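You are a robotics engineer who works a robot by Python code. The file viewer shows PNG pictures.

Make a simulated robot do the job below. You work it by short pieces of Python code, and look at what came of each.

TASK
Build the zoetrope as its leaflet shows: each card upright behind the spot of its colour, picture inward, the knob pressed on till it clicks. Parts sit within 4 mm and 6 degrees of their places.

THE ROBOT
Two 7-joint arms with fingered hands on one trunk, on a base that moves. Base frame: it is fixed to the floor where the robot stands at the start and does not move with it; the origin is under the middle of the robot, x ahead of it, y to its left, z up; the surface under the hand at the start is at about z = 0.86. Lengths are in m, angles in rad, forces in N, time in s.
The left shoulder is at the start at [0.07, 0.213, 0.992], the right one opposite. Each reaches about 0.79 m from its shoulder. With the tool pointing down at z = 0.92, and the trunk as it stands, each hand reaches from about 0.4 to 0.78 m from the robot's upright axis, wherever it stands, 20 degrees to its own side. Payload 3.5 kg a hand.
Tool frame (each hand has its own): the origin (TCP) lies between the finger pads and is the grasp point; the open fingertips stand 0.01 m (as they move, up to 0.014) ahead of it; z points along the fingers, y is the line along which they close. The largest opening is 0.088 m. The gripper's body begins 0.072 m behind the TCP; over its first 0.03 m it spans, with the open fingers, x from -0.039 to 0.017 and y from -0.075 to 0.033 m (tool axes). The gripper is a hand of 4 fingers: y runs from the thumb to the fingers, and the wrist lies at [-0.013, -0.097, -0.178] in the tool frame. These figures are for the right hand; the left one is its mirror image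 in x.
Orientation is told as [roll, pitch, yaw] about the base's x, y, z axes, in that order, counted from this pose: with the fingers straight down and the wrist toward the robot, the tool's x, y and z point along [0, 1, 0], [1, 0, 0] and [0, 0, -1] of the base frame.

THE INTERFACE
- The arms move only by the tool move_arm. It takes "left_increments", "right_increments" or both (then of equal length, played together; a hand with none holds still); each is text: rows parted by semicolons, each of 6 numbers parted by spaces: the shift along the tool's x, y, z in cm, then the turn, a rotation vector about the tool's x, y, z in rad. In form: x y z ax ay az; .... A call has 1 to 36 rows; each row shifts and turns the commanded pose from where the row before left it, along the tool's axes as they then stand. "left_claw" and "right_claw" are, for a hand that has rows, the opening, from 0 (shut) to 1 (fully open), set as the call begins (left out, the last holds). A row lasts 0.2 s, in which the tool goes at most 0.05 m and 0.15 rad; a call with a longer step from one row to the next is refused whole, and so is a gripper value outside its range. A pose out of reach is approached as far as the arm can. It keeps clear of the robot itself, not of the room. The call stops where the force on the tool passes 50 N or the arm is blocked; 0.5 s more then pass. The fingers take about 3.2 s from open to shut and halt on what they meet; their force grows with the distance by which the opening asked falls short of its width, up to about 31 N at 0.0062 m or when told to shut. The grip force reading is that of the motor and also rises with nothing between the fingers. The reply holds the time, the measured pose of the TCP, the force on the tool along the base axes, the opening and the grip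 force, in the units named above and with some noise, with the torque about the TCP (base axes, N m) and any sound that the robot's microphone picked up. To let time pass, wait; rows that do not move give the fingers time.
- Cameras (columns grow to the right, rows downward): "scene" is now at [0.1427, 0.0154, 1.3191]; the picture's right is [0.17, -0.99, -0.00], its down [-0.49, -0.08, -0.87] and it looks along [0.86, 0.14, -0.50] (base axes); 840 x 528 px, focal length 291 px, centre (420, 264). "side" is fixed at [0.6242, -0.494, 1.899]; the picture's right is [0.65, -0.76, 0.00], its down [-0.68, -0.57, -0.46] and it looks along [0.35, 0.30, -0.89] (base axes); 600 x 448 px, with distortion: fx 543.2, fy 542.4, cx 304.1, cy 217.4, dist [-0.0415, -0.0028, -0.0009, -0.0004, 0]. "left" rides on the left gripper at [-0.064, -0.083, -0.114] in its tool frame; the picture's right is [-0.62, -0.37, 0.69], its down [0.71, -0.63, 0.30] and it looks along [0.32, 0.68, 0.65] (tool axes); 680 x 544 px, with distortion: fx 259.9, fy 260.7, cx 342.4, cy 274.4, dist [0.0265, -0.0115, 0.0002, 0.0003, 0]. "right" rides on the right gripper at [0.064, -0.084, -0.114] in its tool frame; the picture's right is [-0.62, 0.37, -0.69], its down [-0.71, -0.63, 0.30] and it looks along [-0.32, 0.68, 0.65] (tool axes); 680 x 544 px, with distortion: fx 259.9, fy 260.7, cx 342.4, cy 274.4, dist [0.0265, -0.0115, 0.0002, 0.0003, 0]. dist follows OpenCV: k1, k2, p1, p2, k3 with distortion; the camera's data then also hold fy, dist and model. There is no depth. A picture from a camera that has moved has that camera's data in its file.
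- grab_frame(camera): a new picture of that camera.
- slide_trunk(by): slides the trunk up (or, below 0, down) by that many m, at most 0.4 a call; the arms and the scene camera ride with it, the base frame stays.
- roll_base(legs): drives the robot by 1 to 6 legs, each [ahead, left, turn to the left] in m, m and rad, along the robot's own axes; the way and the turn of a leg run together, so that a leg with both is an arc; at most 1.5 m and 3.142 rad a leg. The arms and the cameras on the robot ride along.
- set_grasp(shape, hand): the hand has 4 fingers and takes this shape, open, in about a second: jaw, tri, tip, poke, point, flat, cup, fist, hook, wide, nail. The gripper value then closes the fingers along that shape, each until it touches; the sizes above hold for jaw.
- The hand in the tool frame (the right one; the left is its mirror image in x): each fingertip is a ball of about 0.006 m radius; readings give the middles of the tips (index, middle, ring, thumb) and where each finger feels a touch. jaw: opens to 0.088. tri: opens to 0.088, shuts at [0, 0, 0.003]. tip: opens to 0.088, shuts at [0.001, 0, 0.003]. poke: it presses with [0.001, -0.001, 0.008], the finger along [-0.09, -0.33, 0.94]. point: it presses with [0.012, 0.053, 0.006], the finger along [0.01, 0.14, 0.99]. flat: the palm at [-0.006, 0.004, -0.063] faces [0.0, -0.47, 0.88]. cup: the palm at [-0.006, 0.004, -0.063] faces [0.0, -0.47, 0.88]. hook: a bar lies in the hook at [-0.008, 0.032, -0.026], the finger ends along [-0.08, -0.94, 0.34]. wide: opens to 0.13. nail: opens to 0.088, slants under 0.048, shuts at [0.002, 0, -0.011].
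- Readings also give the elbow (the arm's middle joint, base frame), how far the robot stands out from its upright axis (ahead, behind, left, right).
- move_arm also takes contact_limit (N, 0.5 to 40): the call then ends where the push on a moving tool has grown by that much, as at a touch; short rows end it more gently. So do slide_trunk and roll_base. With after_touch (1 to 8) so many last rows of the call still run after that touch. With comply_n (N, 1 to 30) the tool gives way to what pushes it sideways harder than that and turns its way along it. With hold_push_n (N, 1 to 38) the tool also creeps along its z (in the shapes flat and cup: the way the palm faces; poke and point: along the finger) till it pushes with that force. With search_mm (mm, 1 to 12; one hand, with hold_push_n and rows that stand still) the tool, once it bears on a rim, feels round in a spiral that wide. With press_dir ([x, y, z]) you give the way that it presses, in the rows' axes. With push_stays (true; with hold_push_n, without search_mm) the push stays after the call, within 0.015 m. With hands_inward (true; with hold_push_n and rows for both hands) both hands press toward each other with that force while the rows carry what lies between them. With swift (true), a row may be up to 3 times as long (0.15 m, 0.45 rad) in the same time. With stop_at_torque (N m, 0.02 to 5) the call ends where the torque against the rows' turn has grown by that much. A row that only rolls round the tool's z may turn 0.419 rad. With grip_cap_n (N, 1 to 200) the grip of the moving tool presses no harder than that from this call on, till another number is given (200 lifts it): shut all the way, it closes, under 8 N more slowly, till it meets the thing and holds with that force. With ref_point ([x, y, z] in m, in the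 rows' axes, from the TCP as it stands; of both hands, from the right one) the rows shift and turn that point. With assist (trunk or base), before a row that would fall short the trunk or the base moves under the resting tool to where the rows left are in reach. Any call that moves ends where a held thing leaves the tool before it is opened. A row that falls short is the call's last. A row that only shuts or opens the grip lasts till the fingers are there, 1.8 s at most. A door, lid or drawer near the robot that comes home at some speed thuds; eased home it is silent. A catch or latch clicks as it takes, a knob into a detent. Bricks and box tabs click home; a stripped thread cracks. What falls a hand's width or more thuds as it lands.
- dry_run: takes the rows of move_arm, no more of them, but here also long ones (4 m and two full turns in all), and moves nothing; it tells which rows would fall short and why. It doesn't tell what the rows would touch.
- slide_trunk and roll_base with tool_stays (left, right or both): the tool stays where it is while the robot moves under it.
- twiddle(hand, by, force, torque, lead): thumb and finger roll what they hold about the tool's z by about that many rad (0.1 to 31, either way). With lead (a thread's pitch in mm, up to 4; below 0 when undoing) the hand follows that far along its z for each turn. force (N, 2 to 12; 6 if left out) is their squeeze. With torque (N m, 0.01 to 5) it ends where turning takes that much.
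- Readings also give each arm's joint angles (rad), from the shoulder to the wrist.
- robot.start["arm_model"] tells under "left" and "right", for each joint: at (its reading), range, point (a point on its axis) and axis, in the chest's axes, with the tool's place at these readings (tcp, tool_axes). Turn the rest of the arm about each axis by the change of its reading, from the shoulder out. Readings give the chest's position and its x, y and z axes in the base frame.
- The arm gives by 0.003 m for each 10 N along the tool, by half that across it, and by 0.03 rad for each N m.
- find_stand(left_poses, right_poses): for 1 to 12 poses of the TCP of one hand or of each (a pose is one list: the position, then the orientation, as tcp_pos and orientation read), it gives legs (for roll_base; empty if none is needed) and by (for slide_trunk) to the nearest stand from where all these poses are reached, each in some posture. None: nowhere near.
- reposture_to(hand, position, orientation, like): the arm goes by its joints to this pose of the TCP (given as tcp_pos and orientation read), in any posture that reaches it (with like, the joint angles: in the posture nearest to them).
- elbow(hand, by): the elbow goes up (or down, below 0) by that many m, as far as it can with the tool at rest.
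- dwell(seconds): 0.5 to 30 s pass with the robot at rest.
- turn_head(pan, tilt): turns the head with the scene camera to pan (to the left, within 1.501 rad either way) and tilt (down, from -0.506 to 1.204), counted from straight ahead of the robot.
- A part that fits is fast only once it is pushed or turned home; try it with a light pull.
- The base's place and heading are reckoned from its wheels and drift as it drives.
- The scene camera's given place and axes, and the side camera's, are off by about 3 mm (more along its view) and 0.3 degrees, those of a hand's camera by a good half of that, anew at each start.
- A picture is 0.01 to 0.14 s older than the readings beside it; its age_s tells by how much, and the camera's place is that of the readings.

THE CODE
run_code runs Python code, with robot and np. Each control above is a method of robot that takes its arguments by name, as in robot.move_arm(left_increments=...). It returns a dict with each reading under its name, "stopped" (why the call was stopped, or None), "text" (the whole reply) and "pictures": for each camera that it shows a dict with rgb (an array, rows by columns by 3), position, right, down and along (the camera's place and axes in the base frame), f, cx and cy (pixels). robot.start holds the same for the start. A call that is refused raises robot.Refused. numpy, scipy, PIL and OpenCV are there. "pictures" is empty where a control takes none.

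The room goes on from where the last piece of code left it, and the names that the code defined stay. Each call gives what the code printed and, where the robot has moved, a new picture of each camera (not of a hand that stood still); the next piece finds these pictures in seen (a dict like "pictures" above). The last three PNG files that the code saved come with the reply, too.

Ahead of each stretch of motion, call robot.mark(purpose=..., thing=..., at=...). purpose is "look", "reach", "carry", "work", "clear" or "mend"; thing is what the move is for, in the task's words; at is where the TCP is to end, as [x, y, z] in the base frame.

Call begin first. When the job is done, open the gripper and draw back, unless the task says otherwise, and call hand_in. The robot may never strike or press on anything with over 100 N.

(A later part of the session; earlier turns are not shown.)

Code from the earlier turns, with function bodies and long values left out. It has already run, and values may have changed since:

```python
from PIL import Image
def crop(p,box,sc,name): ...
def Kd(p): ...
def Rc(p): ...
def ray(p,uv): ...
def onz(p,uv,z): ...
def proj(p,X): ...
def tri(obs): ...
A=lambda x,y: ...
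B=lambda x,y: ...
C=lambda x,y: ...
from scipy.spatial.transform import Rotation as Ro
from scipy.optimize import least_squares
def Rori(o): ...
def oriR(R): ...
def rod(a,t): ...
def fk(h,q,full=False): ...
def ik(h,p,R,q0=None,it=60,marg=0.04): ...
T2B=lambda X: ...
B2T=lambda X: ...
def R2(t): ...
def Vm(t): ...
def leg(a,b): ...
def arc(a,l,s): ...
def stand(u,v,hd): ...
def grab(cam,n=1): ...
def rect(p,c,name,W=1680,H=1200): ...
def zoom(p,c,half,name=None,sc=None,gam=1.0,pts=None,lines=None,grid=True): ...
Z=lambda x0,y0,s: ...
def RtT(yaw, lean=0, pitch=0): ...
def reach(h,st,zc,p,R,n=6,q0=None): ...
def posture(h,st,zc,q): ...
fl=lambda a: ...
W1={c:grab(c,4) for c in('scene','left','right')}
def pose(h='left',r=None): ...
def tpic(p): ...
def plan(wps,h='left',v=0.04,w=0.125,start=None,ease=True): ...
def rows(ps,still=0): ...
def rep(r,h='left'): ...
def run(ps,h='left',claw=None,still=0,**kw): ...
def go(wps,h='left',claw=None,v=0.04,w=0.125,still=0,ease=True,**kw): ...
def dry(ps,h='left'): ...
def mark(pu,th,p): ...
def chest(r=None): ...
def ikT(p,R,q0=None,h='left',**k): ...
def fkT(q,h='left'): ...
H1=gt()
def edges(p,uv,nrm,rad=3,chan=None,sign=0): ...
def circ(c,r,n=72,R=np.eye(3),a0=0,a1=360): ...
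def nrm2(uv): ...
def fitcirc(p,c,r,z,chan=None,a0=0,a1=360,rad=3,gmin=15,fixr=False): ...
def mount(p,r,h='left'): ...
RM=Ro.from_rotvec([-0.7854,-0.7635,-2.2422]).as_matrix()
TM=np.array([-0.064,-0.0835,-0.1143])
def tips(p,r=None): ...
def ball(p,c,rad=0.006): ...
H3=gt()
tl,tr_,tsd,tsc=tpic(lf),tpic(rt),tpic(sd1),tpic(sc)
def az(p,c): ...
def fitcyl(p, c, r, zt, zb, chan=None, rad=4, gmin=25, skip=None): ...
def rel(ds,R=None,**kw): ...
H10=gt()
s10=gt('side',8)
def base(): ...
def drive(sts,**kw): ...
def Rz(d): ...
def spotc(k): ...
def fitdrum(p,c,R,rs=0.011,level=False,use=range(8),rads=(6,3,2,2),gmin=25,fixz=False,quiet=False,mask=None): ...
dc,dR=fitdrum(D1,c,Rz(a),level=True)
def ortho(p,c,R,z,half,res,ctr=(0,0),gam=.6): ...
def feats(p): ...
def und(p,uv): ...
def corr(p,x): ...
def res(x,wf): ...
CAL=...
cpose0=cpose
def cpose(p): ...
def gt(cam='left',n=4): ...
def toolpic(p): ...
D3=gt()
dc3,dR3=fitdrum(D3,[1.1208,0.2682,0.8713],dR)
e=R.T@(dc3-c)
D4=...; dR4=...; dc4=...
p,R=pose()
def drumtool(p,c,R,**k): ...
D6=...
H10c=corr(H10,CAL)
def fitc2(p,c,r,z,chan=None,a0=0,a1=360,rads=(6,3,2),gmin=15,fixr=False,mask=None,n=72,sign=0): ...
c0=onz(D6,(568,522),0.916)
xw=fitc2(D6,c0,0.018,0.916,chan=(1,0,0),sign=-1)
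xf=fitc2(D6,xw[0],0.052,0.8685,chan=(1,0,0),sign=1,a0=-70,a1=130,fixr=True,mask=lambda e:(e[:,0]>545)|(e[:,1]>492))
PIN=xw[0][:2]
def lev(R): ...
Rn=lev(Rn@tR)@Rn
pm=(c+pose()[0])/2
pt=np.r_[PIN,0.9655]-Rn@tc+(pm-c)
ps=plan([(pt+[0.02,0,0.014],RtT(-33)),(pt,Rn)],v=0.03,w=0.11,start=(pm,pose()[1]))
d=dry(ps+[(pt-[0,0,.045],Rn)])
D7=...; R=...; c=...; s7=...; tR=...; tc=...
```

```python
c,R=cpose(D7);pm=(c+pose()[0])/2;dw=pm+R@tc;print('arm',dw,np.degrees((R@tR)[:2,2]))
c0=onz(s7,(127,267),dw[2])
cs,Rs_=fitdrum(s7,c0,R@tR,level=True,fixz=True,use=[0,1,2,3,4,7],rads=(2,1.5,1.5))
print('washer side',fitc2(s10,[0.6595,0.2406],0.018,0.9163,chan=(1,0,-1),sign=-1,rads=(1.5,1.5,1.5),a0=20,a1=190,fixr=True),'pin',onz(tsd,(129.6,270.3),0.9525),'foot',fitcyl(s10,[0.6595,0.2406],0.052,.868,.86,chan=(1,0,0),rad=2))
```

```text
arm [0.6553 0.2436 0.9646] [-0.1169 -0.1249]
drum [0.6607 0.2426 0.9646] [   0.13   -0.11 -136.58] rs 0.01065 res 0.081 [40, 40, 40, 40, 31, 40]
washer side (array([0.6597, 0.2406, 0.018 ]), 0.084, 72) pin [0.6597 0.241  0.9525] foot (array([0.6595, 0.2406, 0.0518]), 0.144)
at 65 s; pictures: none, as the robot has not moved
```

```python
r=rel([[-0.0011,-0.0017,-0.002]]+[[0,0,-0.002]]*8,contact_limit=3,still=3)
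def chk():
    global tc,tR
    D=gt();tc,tR=drumtool(D,tc,tR);c,R=cpose(D);pm=(c+pose()[0])/2;dw=pm+R@tc;print('arm',dw,np.degrees((R@tR)[:2,2]))
    s=gt('side',8);cs,_=fitdrum(s,[0.6597,0.2406,dw[2]],R@tR,level=True,fixz=True,use=[0,1,2,3,4,7],rads=(2,1.5,1.5));print('off',(cs[:2]-[0.6597,0.2406])*1e3)
    return D
D8=chk()
```

```text
t 66.6 stop stopped in row 5 (left hand): the force on the tool changed by as much as was asked; the commanded pose now lies on the row's line, as far along as the tool got p [0.6516 0.2384 0.9745] ori [ -0.29  -0.69 -39.82] F [ 0.3  0.6 -1.3] gap 0.0138 gf 17.9 q [2.644, 0.342, -1.695, 2.068, -1.203, -0.18, -0.654] zc 1.0822
   > left_touch: [[-0.0055, 0.0094, 0.0031], [0.0054, 0.0092, 0.0032], -, [0.0004, -0.0125, 0.0021]]
   > left joints allow a turn about the tool's z of: [1.396, -4.363]
   > stopped in row 5 (left hand): the force on the tool changed by as much as was asked; the commanded pose now lies on the row's line, as far along as the tool got
   err mm [-2.2 -1.2 10.8] deg [0. 0. 0.]
drum [ 0.0015 -0.0001  0.0167] [179.98  -0.8  170.15] rs 0.01052 res 0.061 [40, 40, 34, 13, 0, 40, 40, 40]
arm [0.6527 0.2403 0.9585] [-0.8207 -0.0934]
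drum [0.6587 0.2405 0.9585] [   0.11   -0.82 -138.45] rs 0.01063 res 0.068 [40, 40, 40, 40, 32, 40]
off [-0.9591 -0.116 ]
at 67 s; pictures: scene, left, side
```

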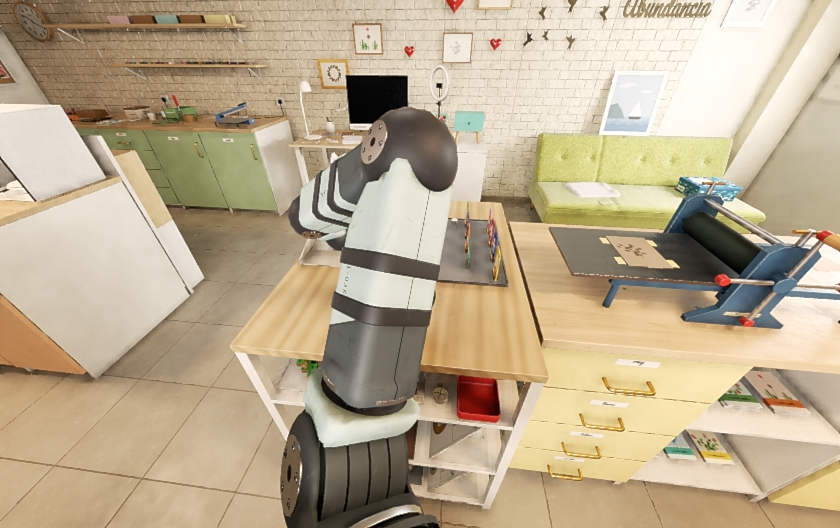

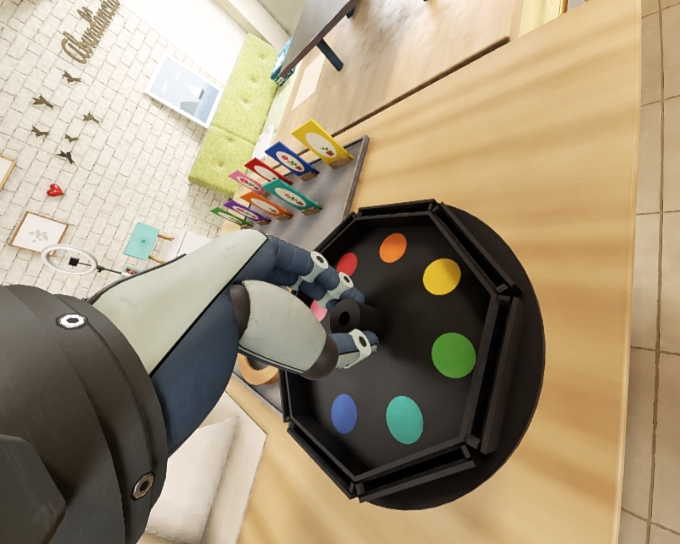

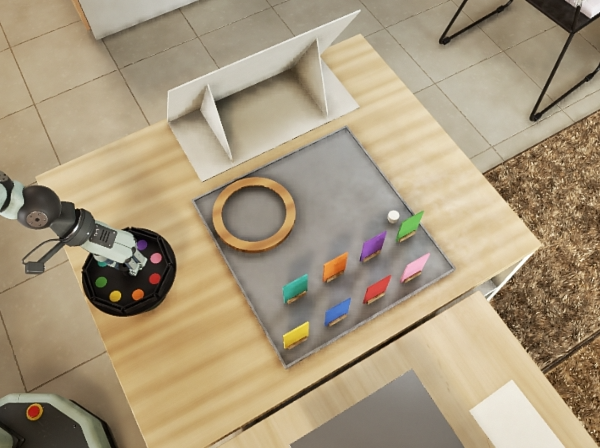

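```python
p,R=pose()
r=rel([[0.0012,0.0004,0.0003]]+[[0,0,-0.001]]*3+[[0,0,-0.002]]*4,R=Ro.from_rotvec([0,np.radians(0.6),0]).as_matrix()@R,contact_limit=4,still=3)
D8=chk()
```

```text
t 68.0 stop stopped in row 5 (left hand): the force on the tool changed by as much as was asked; the commanded pose now lies on the row's line, as far along as the tool got p [0.6523 0.2401 0.9741] ori [ -0.69  -0.23 -40.28] F [ 1.3  0.6 -2. ] gap 0.0138 gf 17.9 q [2.646, 0.353, -1.691, 2.053, -1.203, -0.192, -0.649] zc 1.0821
   > left_touch: [[-0.0048, 0.0092, 0.0039], [0.005, 0.0094, 0.0043], -, [-0.0005, -0.0134, 0.002]]
   > left joints allow a turn about the tool's z of: [1.222, -4.363]
   > stopped in row 5 (left hand): the force on the tool changed by as much as was asked; the commanded pose now lies on the row's line, as far along as the tool got
   err mm [-0.5  1.4 10.3] deg [-0.01  0.01 -0.46]
drum [ 0.0011 -0.0003  0.0169] [179.54  -1.65 173.08] rs 0.01051 res 0.07 [40, 40, 27, 13, 9, 40, 40, 40]
arm [0.653  0.2411 0.9581] [-1.0916 -0.3665]
drum [0.659  0.2401 0.9581] [   0.39   -1.08 -135.89] rs 0.01064 res 0.067 [40, 40, 40, 39, 30, 40]
off [-0.6625 -0.5038]
at 68 s; pictures: scene, side
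```

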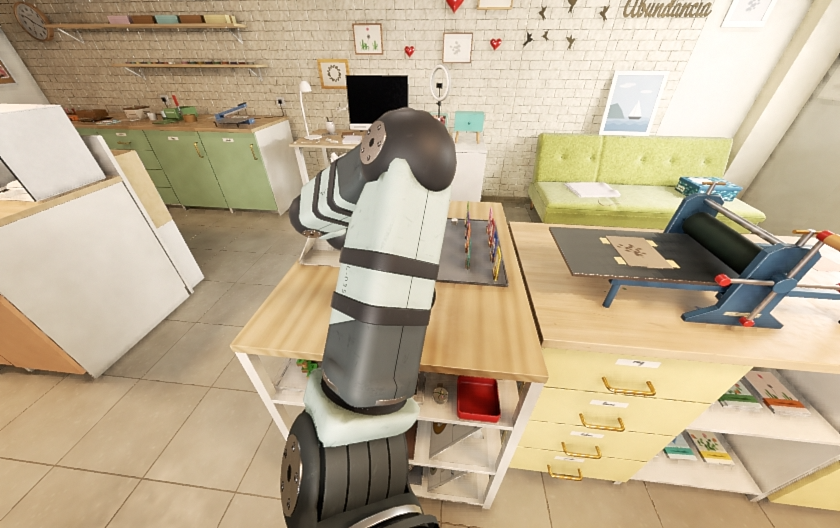

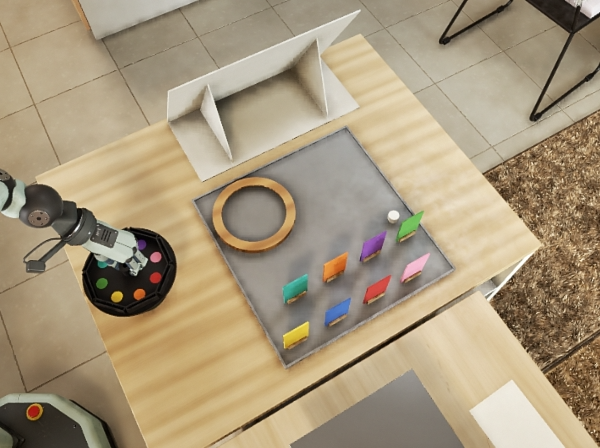

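```python
p,R=pose()
dRr=Ro.from_rotvec(np.radians([-0.3,0.9,0])).as_matrix();hb=R@(tc+[0,0,0.006])
d0=np.array([0.0008,0.0007,0.0005])+hb-dRr@hb;print(d0)
r=rel([d0,[0,0,0]]+[[0,0,-0.001]]*3+[[0,0,-0.002]]*4,R=dRr@R,contact_limit=4,still=3)
D8=chk()
```

```text
[0.0012 0.0008 0.0005]
t 70.5 stop None p [0.654  0.2398 0.9648] ori [ -1.49   0.63 -40.34] F [ 0.8 -0.9 -0.7] gap 0.0137 gf 17.3 q [2.637, 0.38, -1.674, 2.04, -1.196, -0.188, -0.651] zc 1.0822
   > left_mean force: [0.52, -1.36, -1.2]
   > left_touch: [[-0.0048, 0.0093, 0.0029], [0.0047, 0.0093, 0.0034], -, [0.0003, -0.013, 0.0032]]
   > right_mean force: [-0.15, 0.2, 0.2]
   > left joints allow a turn about the tool's z of: [1.222, -4.538]
   err mm [ 0.6 -1.2  1.2] deg [ 0.24  0.27 -0.06]
drum [ 0.0006 -0.0001  0.0169] [179.     0.64 172.87] rs 0.01051 res 0.071 [40, 40, 28, 13, 9, 40, 40, 40]
arm [0.654  0.2407 0.9485] [1.0458 1.9121]
drum [0.6592 0.2403 0.9485] [  -1.93    1.01 -136.21] rs 0.01061 res 0.08 [40, 40, 40, 39, 28, 40]
off [-0.4799 -0.2727]
at 71 s; pictures: scene, left, side
```

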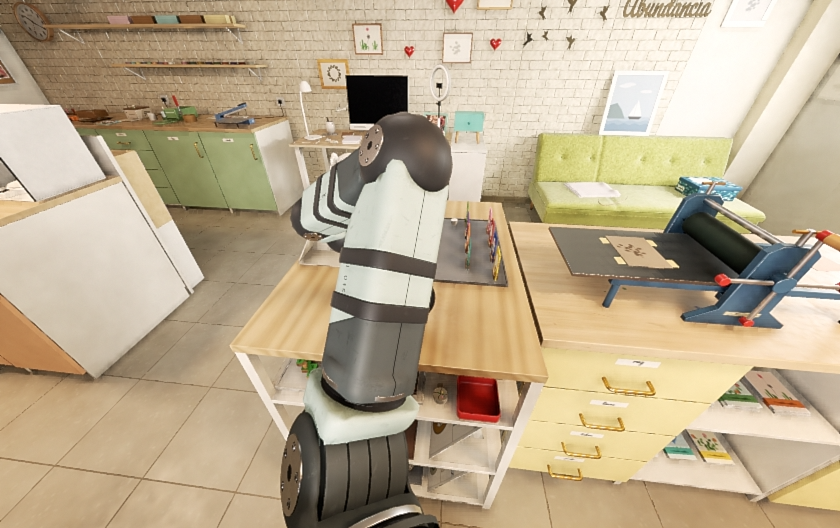

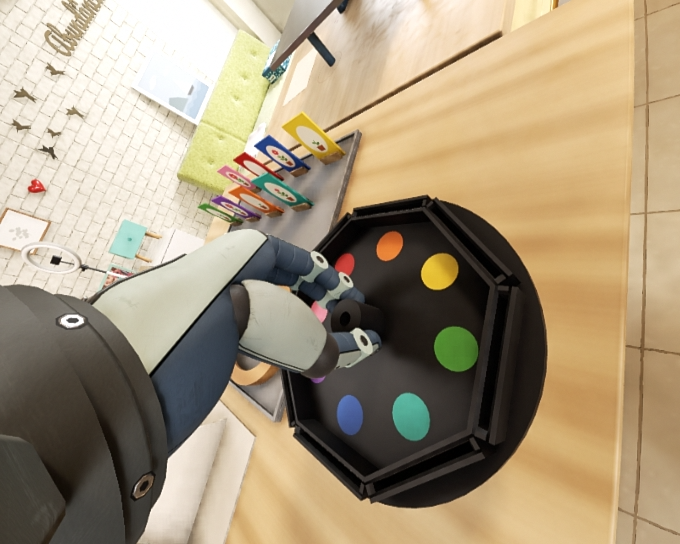

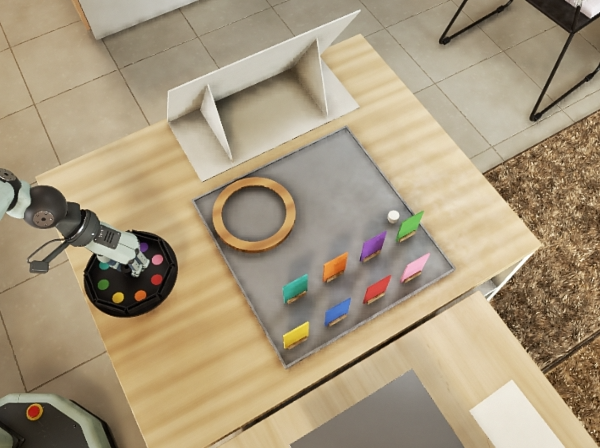

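```python
p,R=pose()
dRr=Ro.from_rotvec(np.radians([1.5,-0.85,0])).as_matrix();hb=R@tc
d0=np.array([0,-0.0001,-0.001])+hb-dRr@hb;print(d0)
r=rel([d0]+[[0,0,-0.003]]*9,R=dRr@R,contact_limit=4)
D8=chk()
zoom(D8,(350,320),50,'a.png',9,gam=.6)
```

```text
[-0.0003 -0.0005 -0.001 ]
t 73.2 stop stopped in row 10 (left hand): the force on the tool changed by as much as was asked; the commanded pose now lies on the row's line, as far along as the tool got p [0.6552 0.2401 0.9399] ori [ -0.11   0.57 -40.34] F [ 0.1 -0.1  0.2] gap 0.0124 gf 18.0 q [2.599, 0.414, -1.628, 2.075, -1.164, -0.108, -0.71] zc 1.0822
   > left_touch: [[-0.0069, 0.0091, 0.0024], [0.0071, 0.0095, 0.003], -, [-0.0004, -0.0128, 0.0027]]
   > left joints allow a turn about the tool's z of: [1.745, -4.363]
   > stopped in row 10 (left hand): the force on the tool changed by as much as was asked; the commanded pose now lies on the row's line, as far along as the tool got
   err mm [1.4 0.9 3.1] deg [-0.49 -0.08 -0.02]
drum [ 0.0008 -0.      0.0168] [179.37   0.05 172.6 ] rs 0.01051 res 0.068 [40, 40, 25, 9, 8, 40, 40, 40]
arm [0.655  0.2408 0.9228] [0.0785 0.1131]
drum [0.6597 0.2408 0.9228] [  -0.11    0.08 -136.41] rs 0.01065 res 0.063 [40, 40, 40, 37, 27, 40]
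off [0.0056 0.1815]
a.png x0,y0,sc 300 270 9
at 73 s; pictures: scene, left, side, a.png
```

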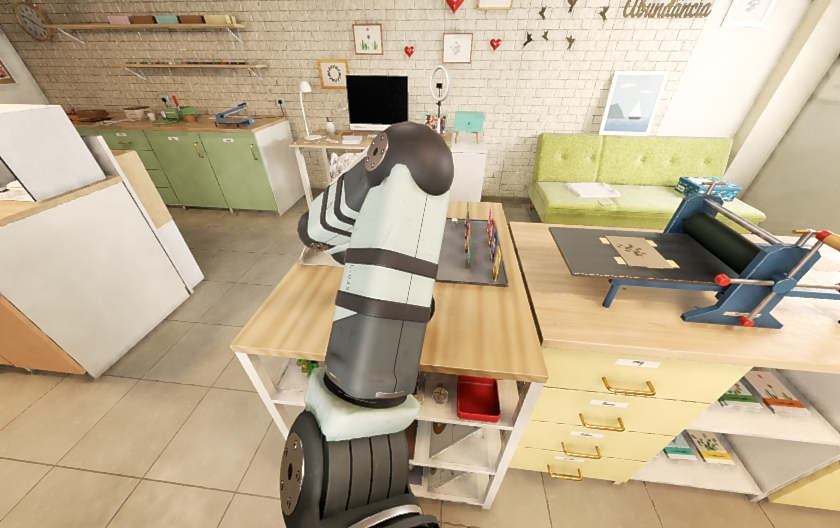

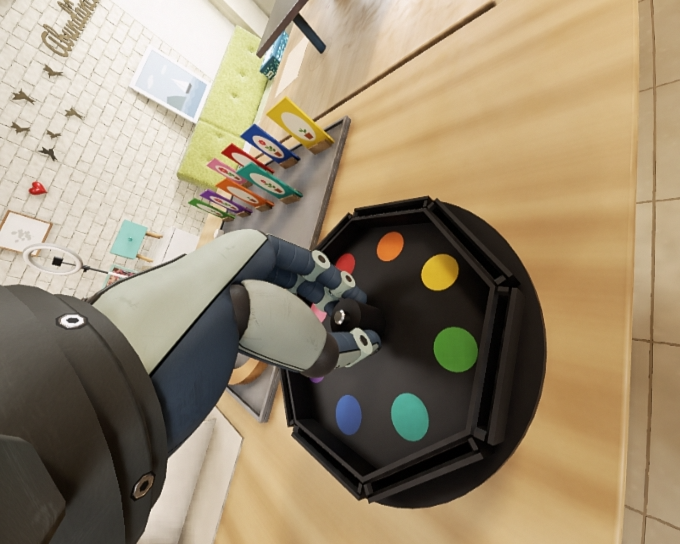

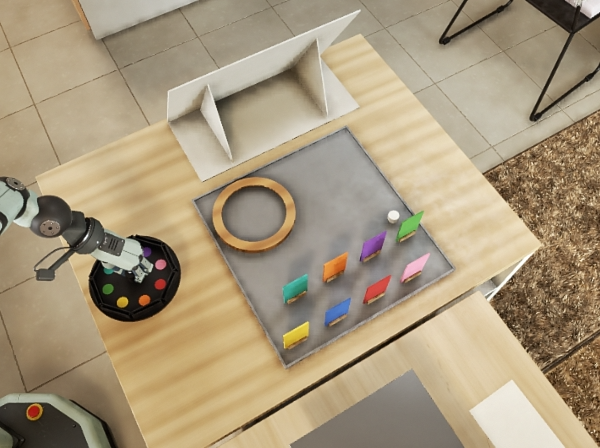

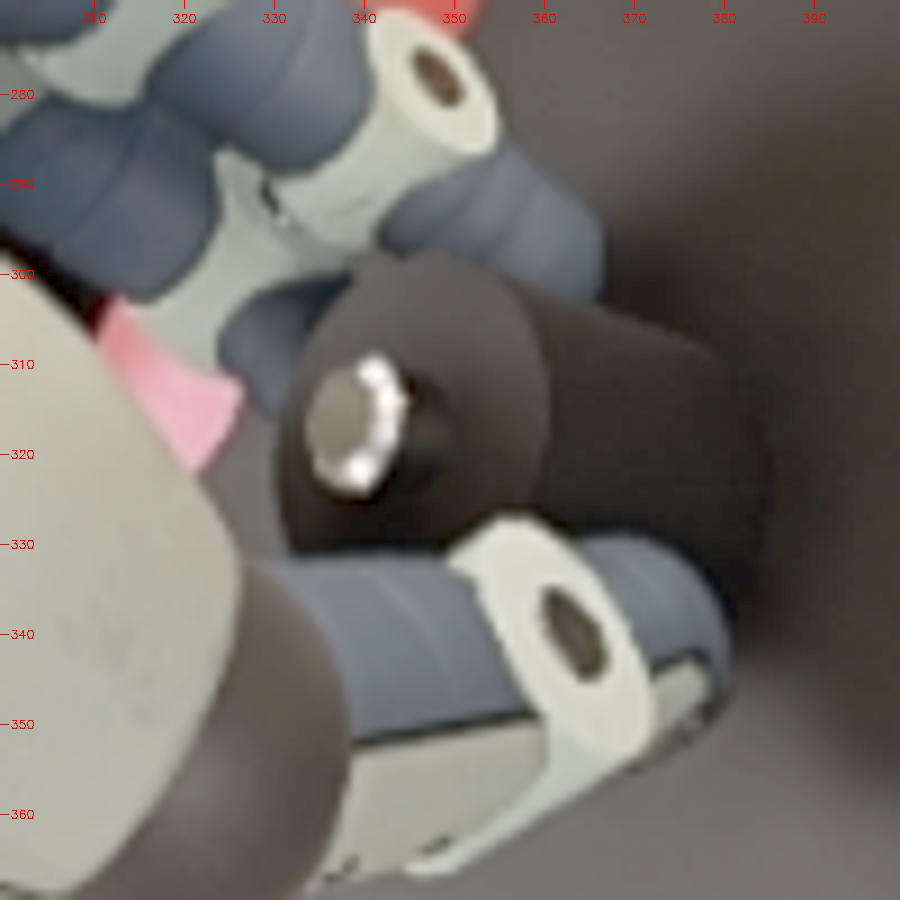

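```python
mark('clear','disc',[0.67,0.235,1.0])
r=run([pose()],claw=0.04/0.088,still=1)
p,R=pose()
r=go([(p+[0,0,0.035],R),([0.72,0.22,1.02],RtT(-25))],v=0.035)
K0=gt();dcn,dRn=fitdrum(K0,[0.655,0.241,0.9225],Rz(-136.4))
s8=gt('side',6)
def cambox(c,R,hw=0.021,hh=0.021,d=0.025):
    return np.array([c+R@(TM+RM@[a*hw,b*hh,z]) for z in (0,-d) for a,b in((-1,-1),(1,-1),(1,1),(-1,1),(-1,-1))])
c,R=cpose(tpic(W1['left']));Bx=cambox(c,R);p_=tpic(W1['scene'])
i1=zoom(p_,(780,180),50,None,5,gam=.7,lines=[proj(p_,Bx[:5]),proj(p_,Bx[5:])])
c,R=cpose(D7);Bx=cambox(c+[0.005,-0.001,0],R)
i2=zoom(s7,(36,262),25,None,10,gam=.7,lines=[proj(s7,Bx[:5]),proj(s7,Bx[5:])])
i3=zoom(H3,(245,199),25,None,10,gam=1.5);i4=zoom(D6,(357,115),25,None,10,gam=1.5)
Image.fromarray(np.vstack([np.hstack([i1,i2]),np.hstack([i3,i4])])).save('a.png')
```

```text
t 74.8 stop None p [0.6553 0.2405 0.9401] ori [ -0.11   0.69 -40.34] F [0.3 0.2 0.3] gap 0.0388 gf 0.0 q [2.599, 0.414, -1.63, 2.075, -1.164, -0.11, -0.71] zc 1.0822
   > left_mean force: [-0.31, -0.31, 0.02]
   > right_mean force: [0.1, 0.14, -0.07]
   > left joints allow a turn about the tool's z of: [1.745, -4.363]
t 76.4 stop None p [0.7195 0.2207 1.0217] ori [  0.11  -0.06 -24.81] F [ 0.   0.8 -0.1] gap 0.0388 gf 0.1 q [2.594, 0.26, -1.587, 1.829, -1.031, -0.199, -0.148] zc 1.0822
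   > left joints allow a turn about the tool's z of: [1.047, -3.665]
   err mm [-0.5  0.7  1.7] deg [ 0.08 -0.1   0.19]
drum [0.6544 0.2411 0.9238] [  -0.26   -0.05 -137.56] rs 0.01052 res 0.065 [40, 40, 40, 40, 40, 40, 24, 40]
at 76 s; pictures: scene, left, side, a.png
```

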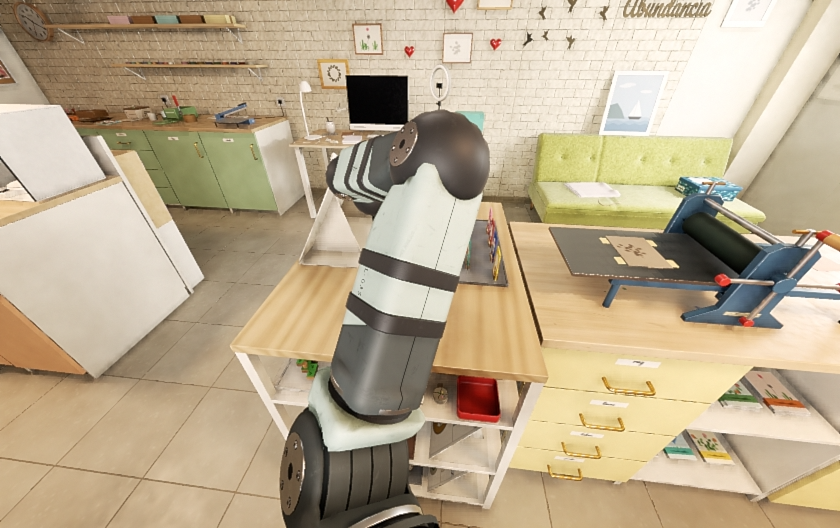

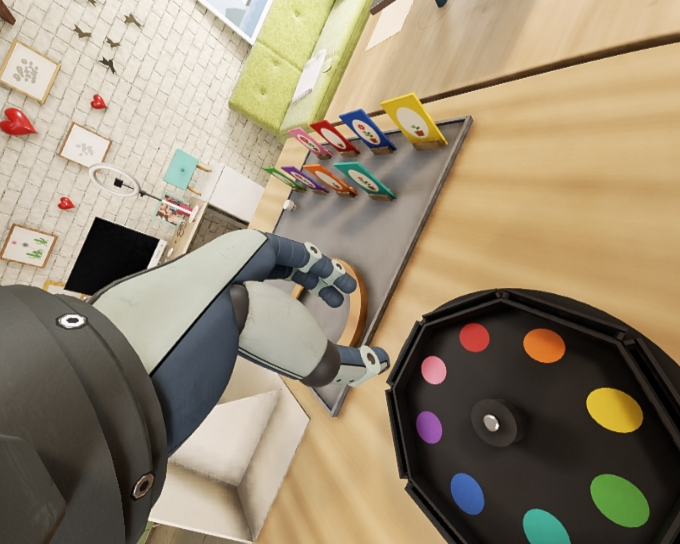

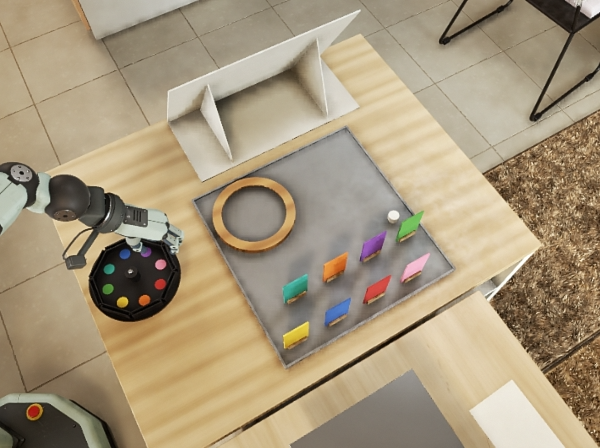

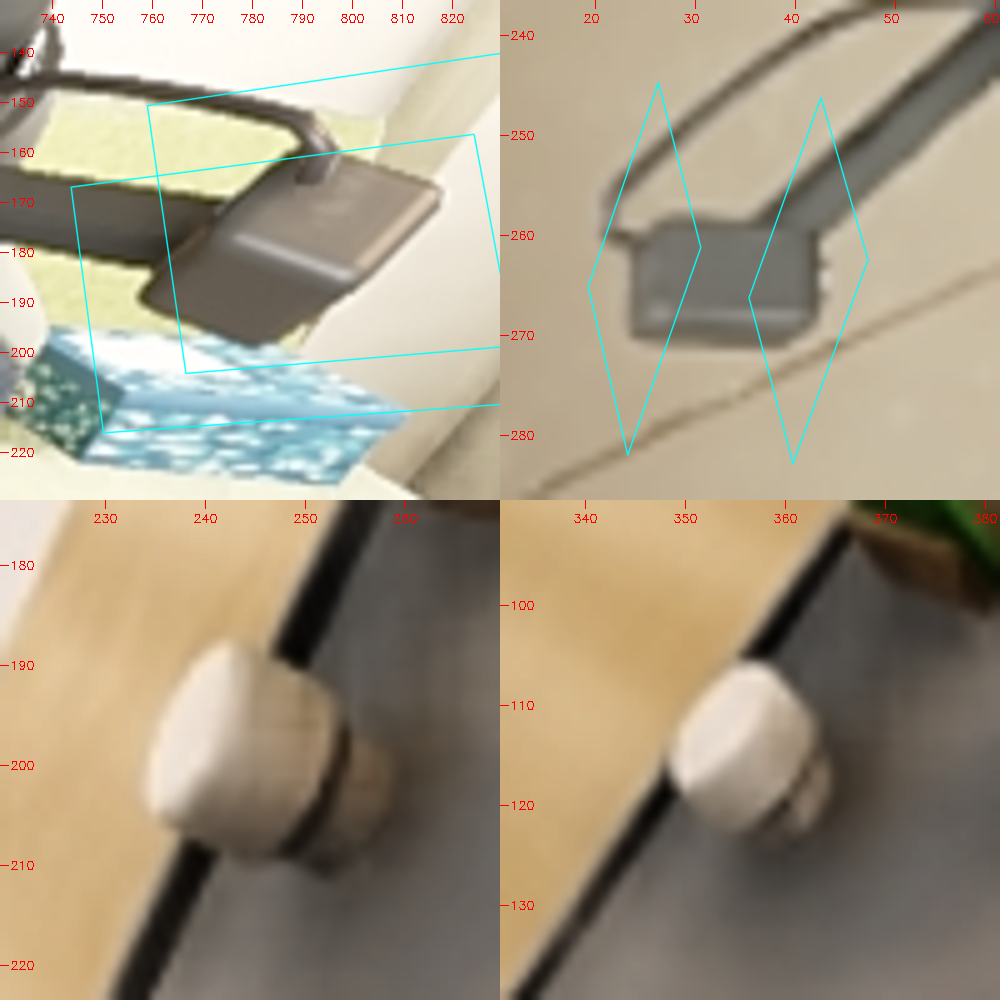

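```python
Rk=RtT(15,12,4)
for z in (0.885,0.92):print(reach('left',(0.258,0.117,-68),1.082,(1.178,0.117,z),Rk,1,np.array([2.0,.9,-1.0,.5,-.3,-.6,.9])))
mark('reach','knob',[1.178,0.117,0.885])
ps=plan([([0.90,0.305,1.02],RtT(21,12,4))]);d=dry(ps)
if 'every row' in d['text']:
    r=run(ps)
    r=drive([(0.258,0.117,-68)])
    K1=gt();zoom(K1,proj(K1,[1.178,0.117,0.88])[0],40,'a.png',12,gam=1.3)
```

```text
(array([ 1.9504,  1.0853, -0.8534,  0.4827, -0.4056, -0.448 ,  0.8534]), np.float64(4.68677274542178e-05))
(array([ 2.0875,  1.061 , -0.9514,  0.4988, -0.4184, -0.5025,  0.8349]), np.float64(9.982533486105767e-05))
9 rows: every row is in reach
left fingertips at the last pose, as now bent (base frame): [[0.975, -0.026, 1.018], [0.975, -0.012, 1.015], [0.939, 0.01, 1.06], [0.922, -0.021, 1.014]]
t 78.7 stop None p [0.8997 0.3047 1.0192] ori [-12.03  -3.84  21.83] F [ 0.   0.5 -0.4] gap 0.0388 gf 0.0 q [2.534, 0.7, -1.374, 1.07, -0.532, -0.389, 0.721] zc 1.0814
   > left joints allow a turn about the tool's z of: [0.873, -0.873]
   err mm [-0.3 -0.3 -0.8] deg [-0.03  0.07 -0.  ]
t 80.8 stop None p [1.1179 0.1185 1.015 ] ori [-11.97  -3.78  13.75] F [-0.6  0.4  0.7] gap 0.0388 gf 0.2 q [2.532, 0.7, -1.375, 1.073, -0.532, -0.386, 0.719] zc 1.0815
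base [  0.2575   0.113  -68.2966]
a.png x0,y0,sc 371 279 12
at 81 s; pictures: scene, right, left, side, a.png
```

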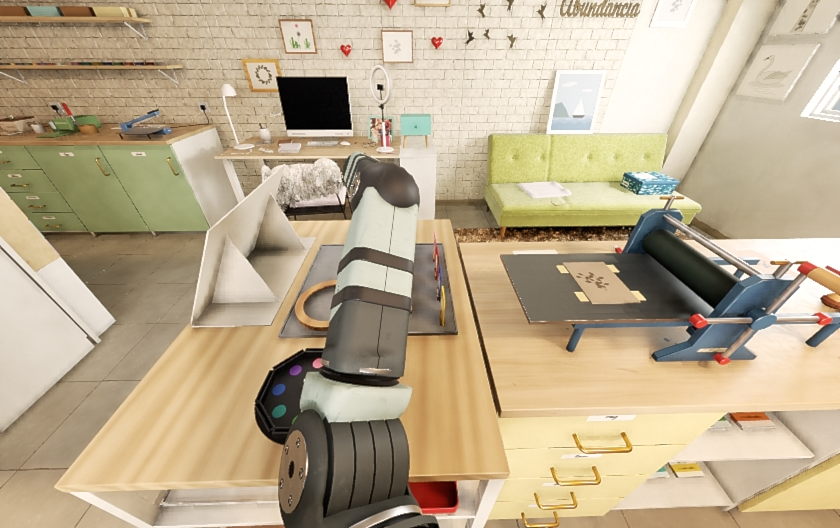

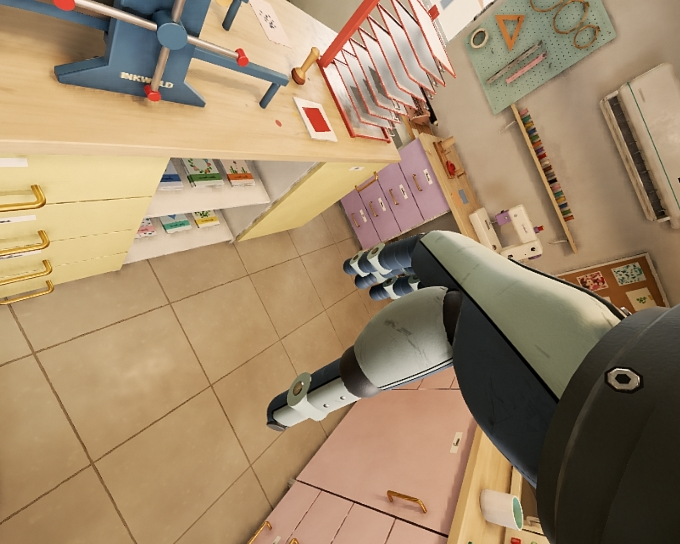

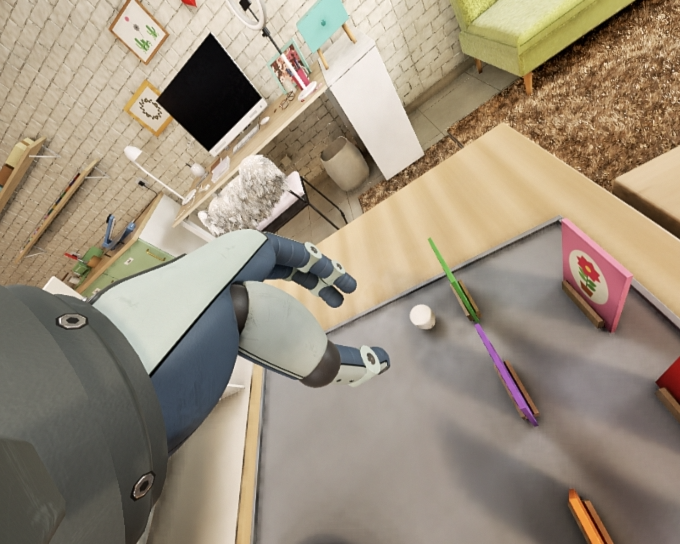

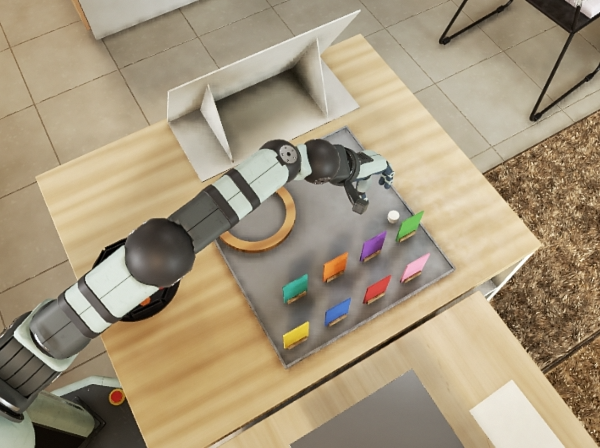

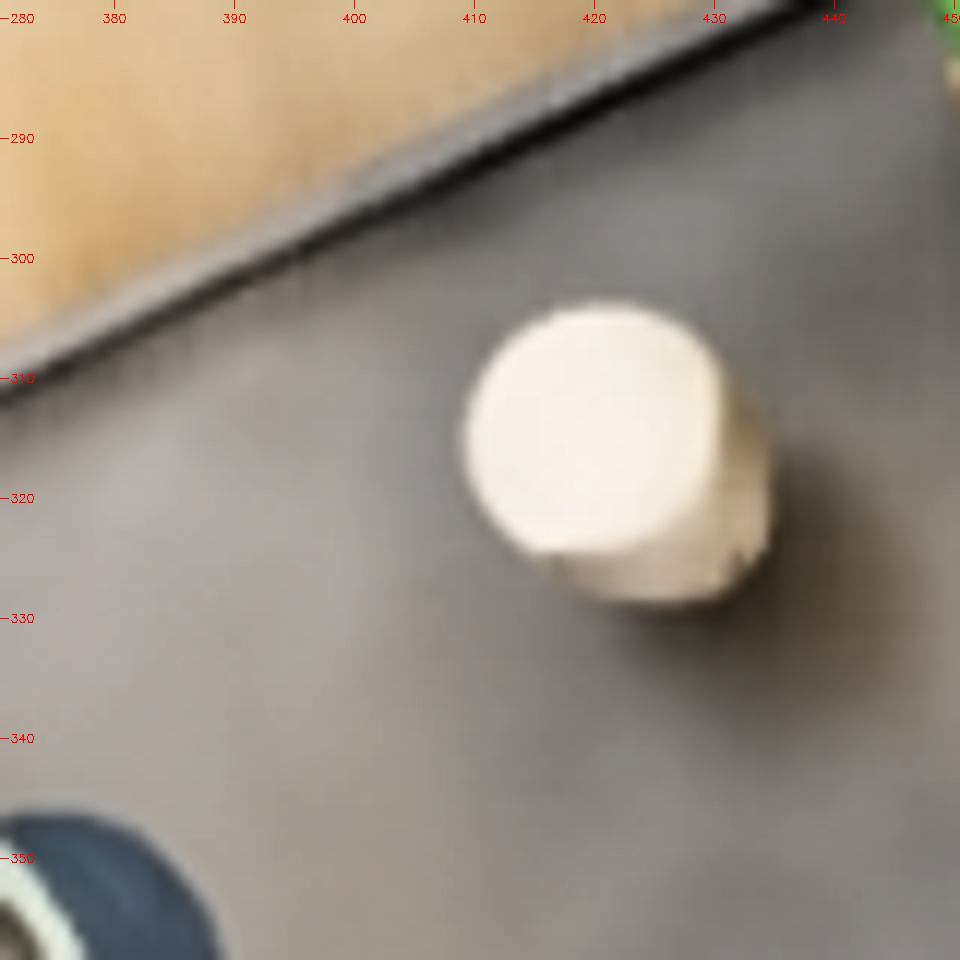

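```python
k0=onz(K1,(420,314),0.889);print(k0,fitc2(K1,k0,0.012,0.889,chan=(1,1,1),sign=-1,rads=(2,2)),'green top',onz(K1,(430,238),0.954),onz(K1,(476,321),0.954))
Rk=RtT(15,12,4)
ps=plan([(np.r_[k0[:2]+[-0.016,0.008],0.955],Rk),(np.r_[k0[:2],0.912],Rk)],v=0.03);d=dry(ps+[(ps[-1][0]-[0,0,.028],Rk)])
if 'every row' in d['text']:
    r=run(ps,still=1)
    K2=gt();zoom(K2,(370,320),50,'a.png',9,gam=1.,lines=[ball(K2,t) for t in tips(K2)[[0,1,3]]])
```

```text
[1.1736 0.1047 0.889 ] (array([1.1736, 0.105 , 0.0115]), 0.102, 72) green top [1.2004 0.0586 0.954 ] [1.1153 0.06   0.954 ]
7 rows: every row is in reach
left fingertips at the last pose, as now bent (base frame): [[1.163, -0.309, 0.887], [1.164, -0.296, 0.884], [1.131, -0.269, 0.928], [1.111, -0.299, 0.882]]
t 83.1 stop None p [1.1713 0.1038 0.9148] ori [-11.8   -3.84  15.81] F [-0.   0.7  0.4] gap 0.0388 gf 0.1 q [2.166, 0.997, -0.993, 0.651, -0.374, -0.442, 0.785] zc 1.0818
   > left joints allow a turn about the tool's z of: [0.524, -0.349]
   err mm [-2.3 -0.9  2.8] deg [ 0.2   0.13 -0.  ]
a.png x0,y0,sc 320 270 9
at 83 s; pictures: scene, left, side, a.png
```

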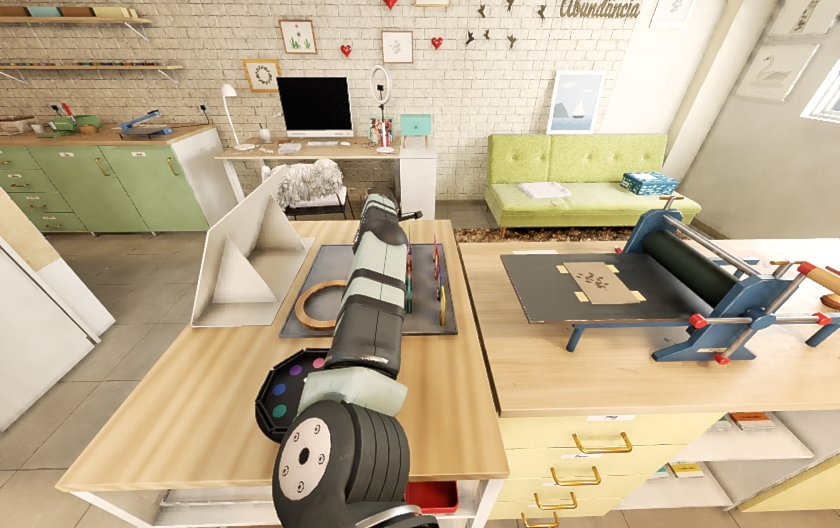

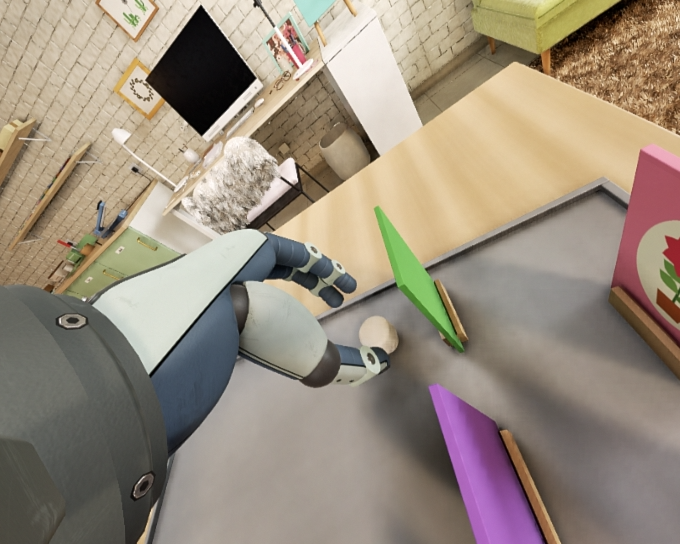

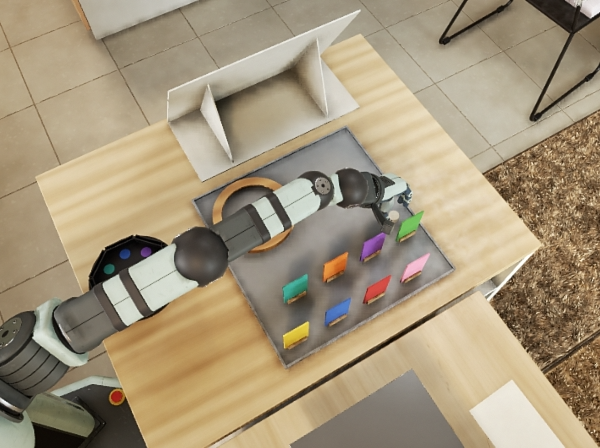

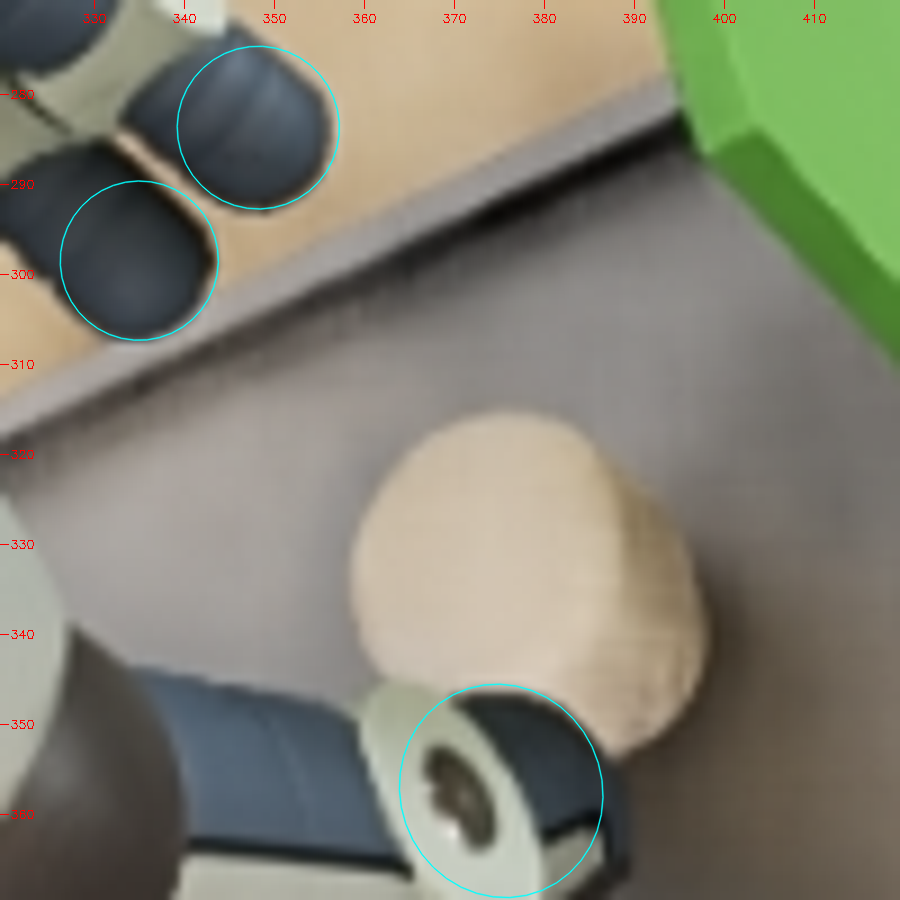

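```python
print(tri([(K1,(420,314)),(K2,(373.8,330.7))]))
for z in (0.886,0.888,0.890):
    print(z,fitc2(K1,onz(K1,(420,314),z),0.0118,z,chan=(1,1,1),sign=-1,rads=(2,2),a0=-70,a1=110),fitc2(K2,onz(K2,(373.8,330.7),z),0.0118,z,chan=(1,1,0),sign=-1,rads=(2,2),a0=-70,a1=100))
H3c=corr(H3,CAL);D6c=D6;zk=Z(220,174,10)
X,e=tri([(H3c,zk(197,230)),(corr(H1,CAL),(333.5,253.5))]);print(X,e)
def zon(p,uv,c):
    o,v=ray(p,uv);t=((np.array(c)[:2]-o[:2])@v[:2])/(v[:2]@v[:2]);return (o+t*v)[2]
X=onz(H3c,zk(197,230),0.888);print(X)
ls=[proj(H3c,circ([*X[:2],z],rr)) for z,rr in((0.888,0.0117),(0.874,0.0117),(0.8655,0.009))]
zoom(H3c,(245,199),25,'a.png',18,gam=1.,lines=ls)
print(cpose(K2)[0])
```

```text
(array([1.1745, 0.105 , 0.8874]), [array([0., 0.]), array([-0., -0.])])
0.886 (array([1.1754, 0.1056, 0.0116]), 0.069, 72) (array([1.175 , 0.1062, 0.0115]), 0.088, 72)
0.888 (array([1.1743, 0.1052, 0.0115]), 0.069, 72) (array([1.1739, 0.1053, 0.0114]), 0.083, 72)
0.89 (array([1.1732, 0.1048, 0.0114]), 0.068, 72) (array([1.1728, 0.1044, 0.0112]), 0.079, 72)
[1.1716 0.1085 0.8867] [array([ 0.5, -0.9]), array([-0.4,  0.6])]
[1.1669 0.1098 0.888 ]
a.png x0,y0,sc 220 174 18
[1.1712 0.1046 0.915 ]
at 83 s; pictures: a.png
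```

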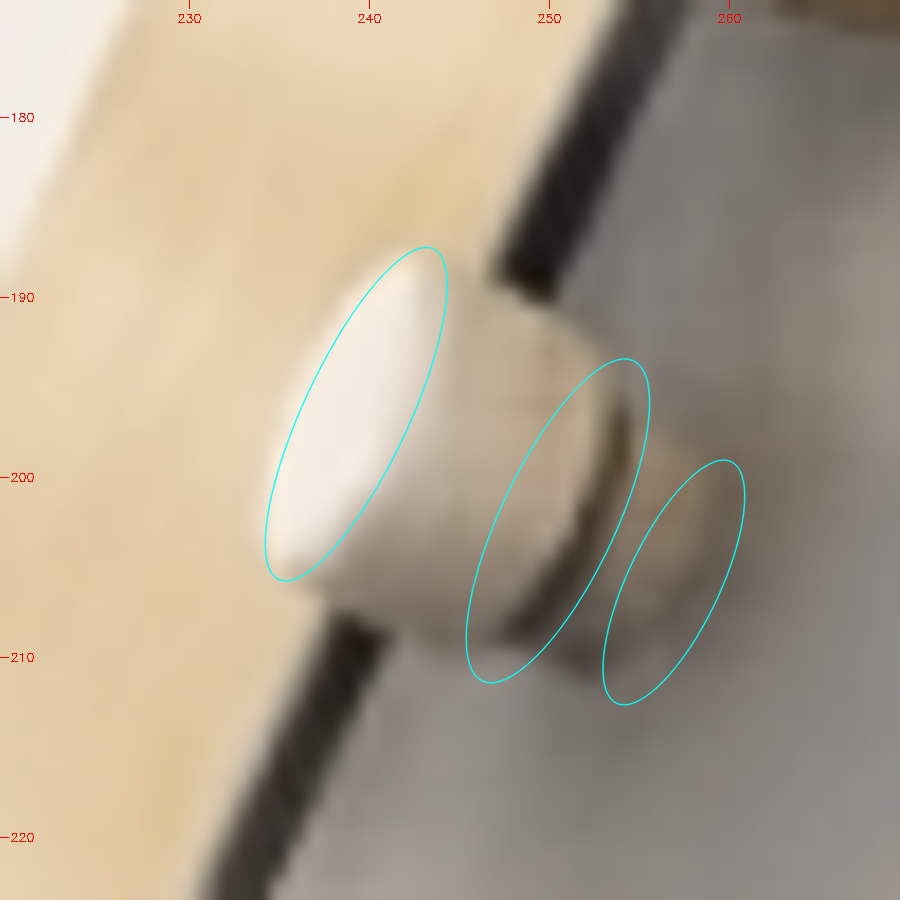

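```python
c,R=cpose(K2);d=np.array([1.1744,0.1055,0.8803])-R@[0.0005,0,0.003]-c;print(d)
r=rel([[d[0],d[1],d[2]*0.3],[0,0,d[2]*0.35],[0,0,d[2]*0.25],[0,0,d[2]*0.1]],contact_limit=5)
K3=gt();c,R=cpose(K3)
x,e,n=fitc2(K3,[1.1744,0.1055],0.0115,0.8872,chan=(1,1,0),sign=-1,rads=(3,2,2),a0=-70,a1=100,fixr=True);e=R.T@(np.r_[x[:2],0.8803]-c);print(x,e)
zoom(K3,(355,315),50,'a.png',9,gam=1.,lines=[proj(K3,circ([*x[:2],0.8872],0.0115))])
```

```text
[ 0.0029  0.001  -0.0317]
t 84.8 stop None p [1.1747 0.1057 0.8831] ori [-11.8   -3.78  15.87] F [-0.4 -0.1  0.4] gap 0.0388 gf 0.1 q [2.039, 1.047, -0.878, 0.59, -0.351, -0.421, 0.784] zc 1.0818
   > left joints allow a turn about the tool's z of: [0.349, -0.349]
   err mm [ 0.4  0.9 -0. ] deg [-0.02  0.06  0.06]
[1.1734 0.1059 0.0115] [ 0.0008 -0.0001  0.0043]
a.png x0,y0,sc 305 265 9
at 85 s; pictures: scene, left, side, a.png
```

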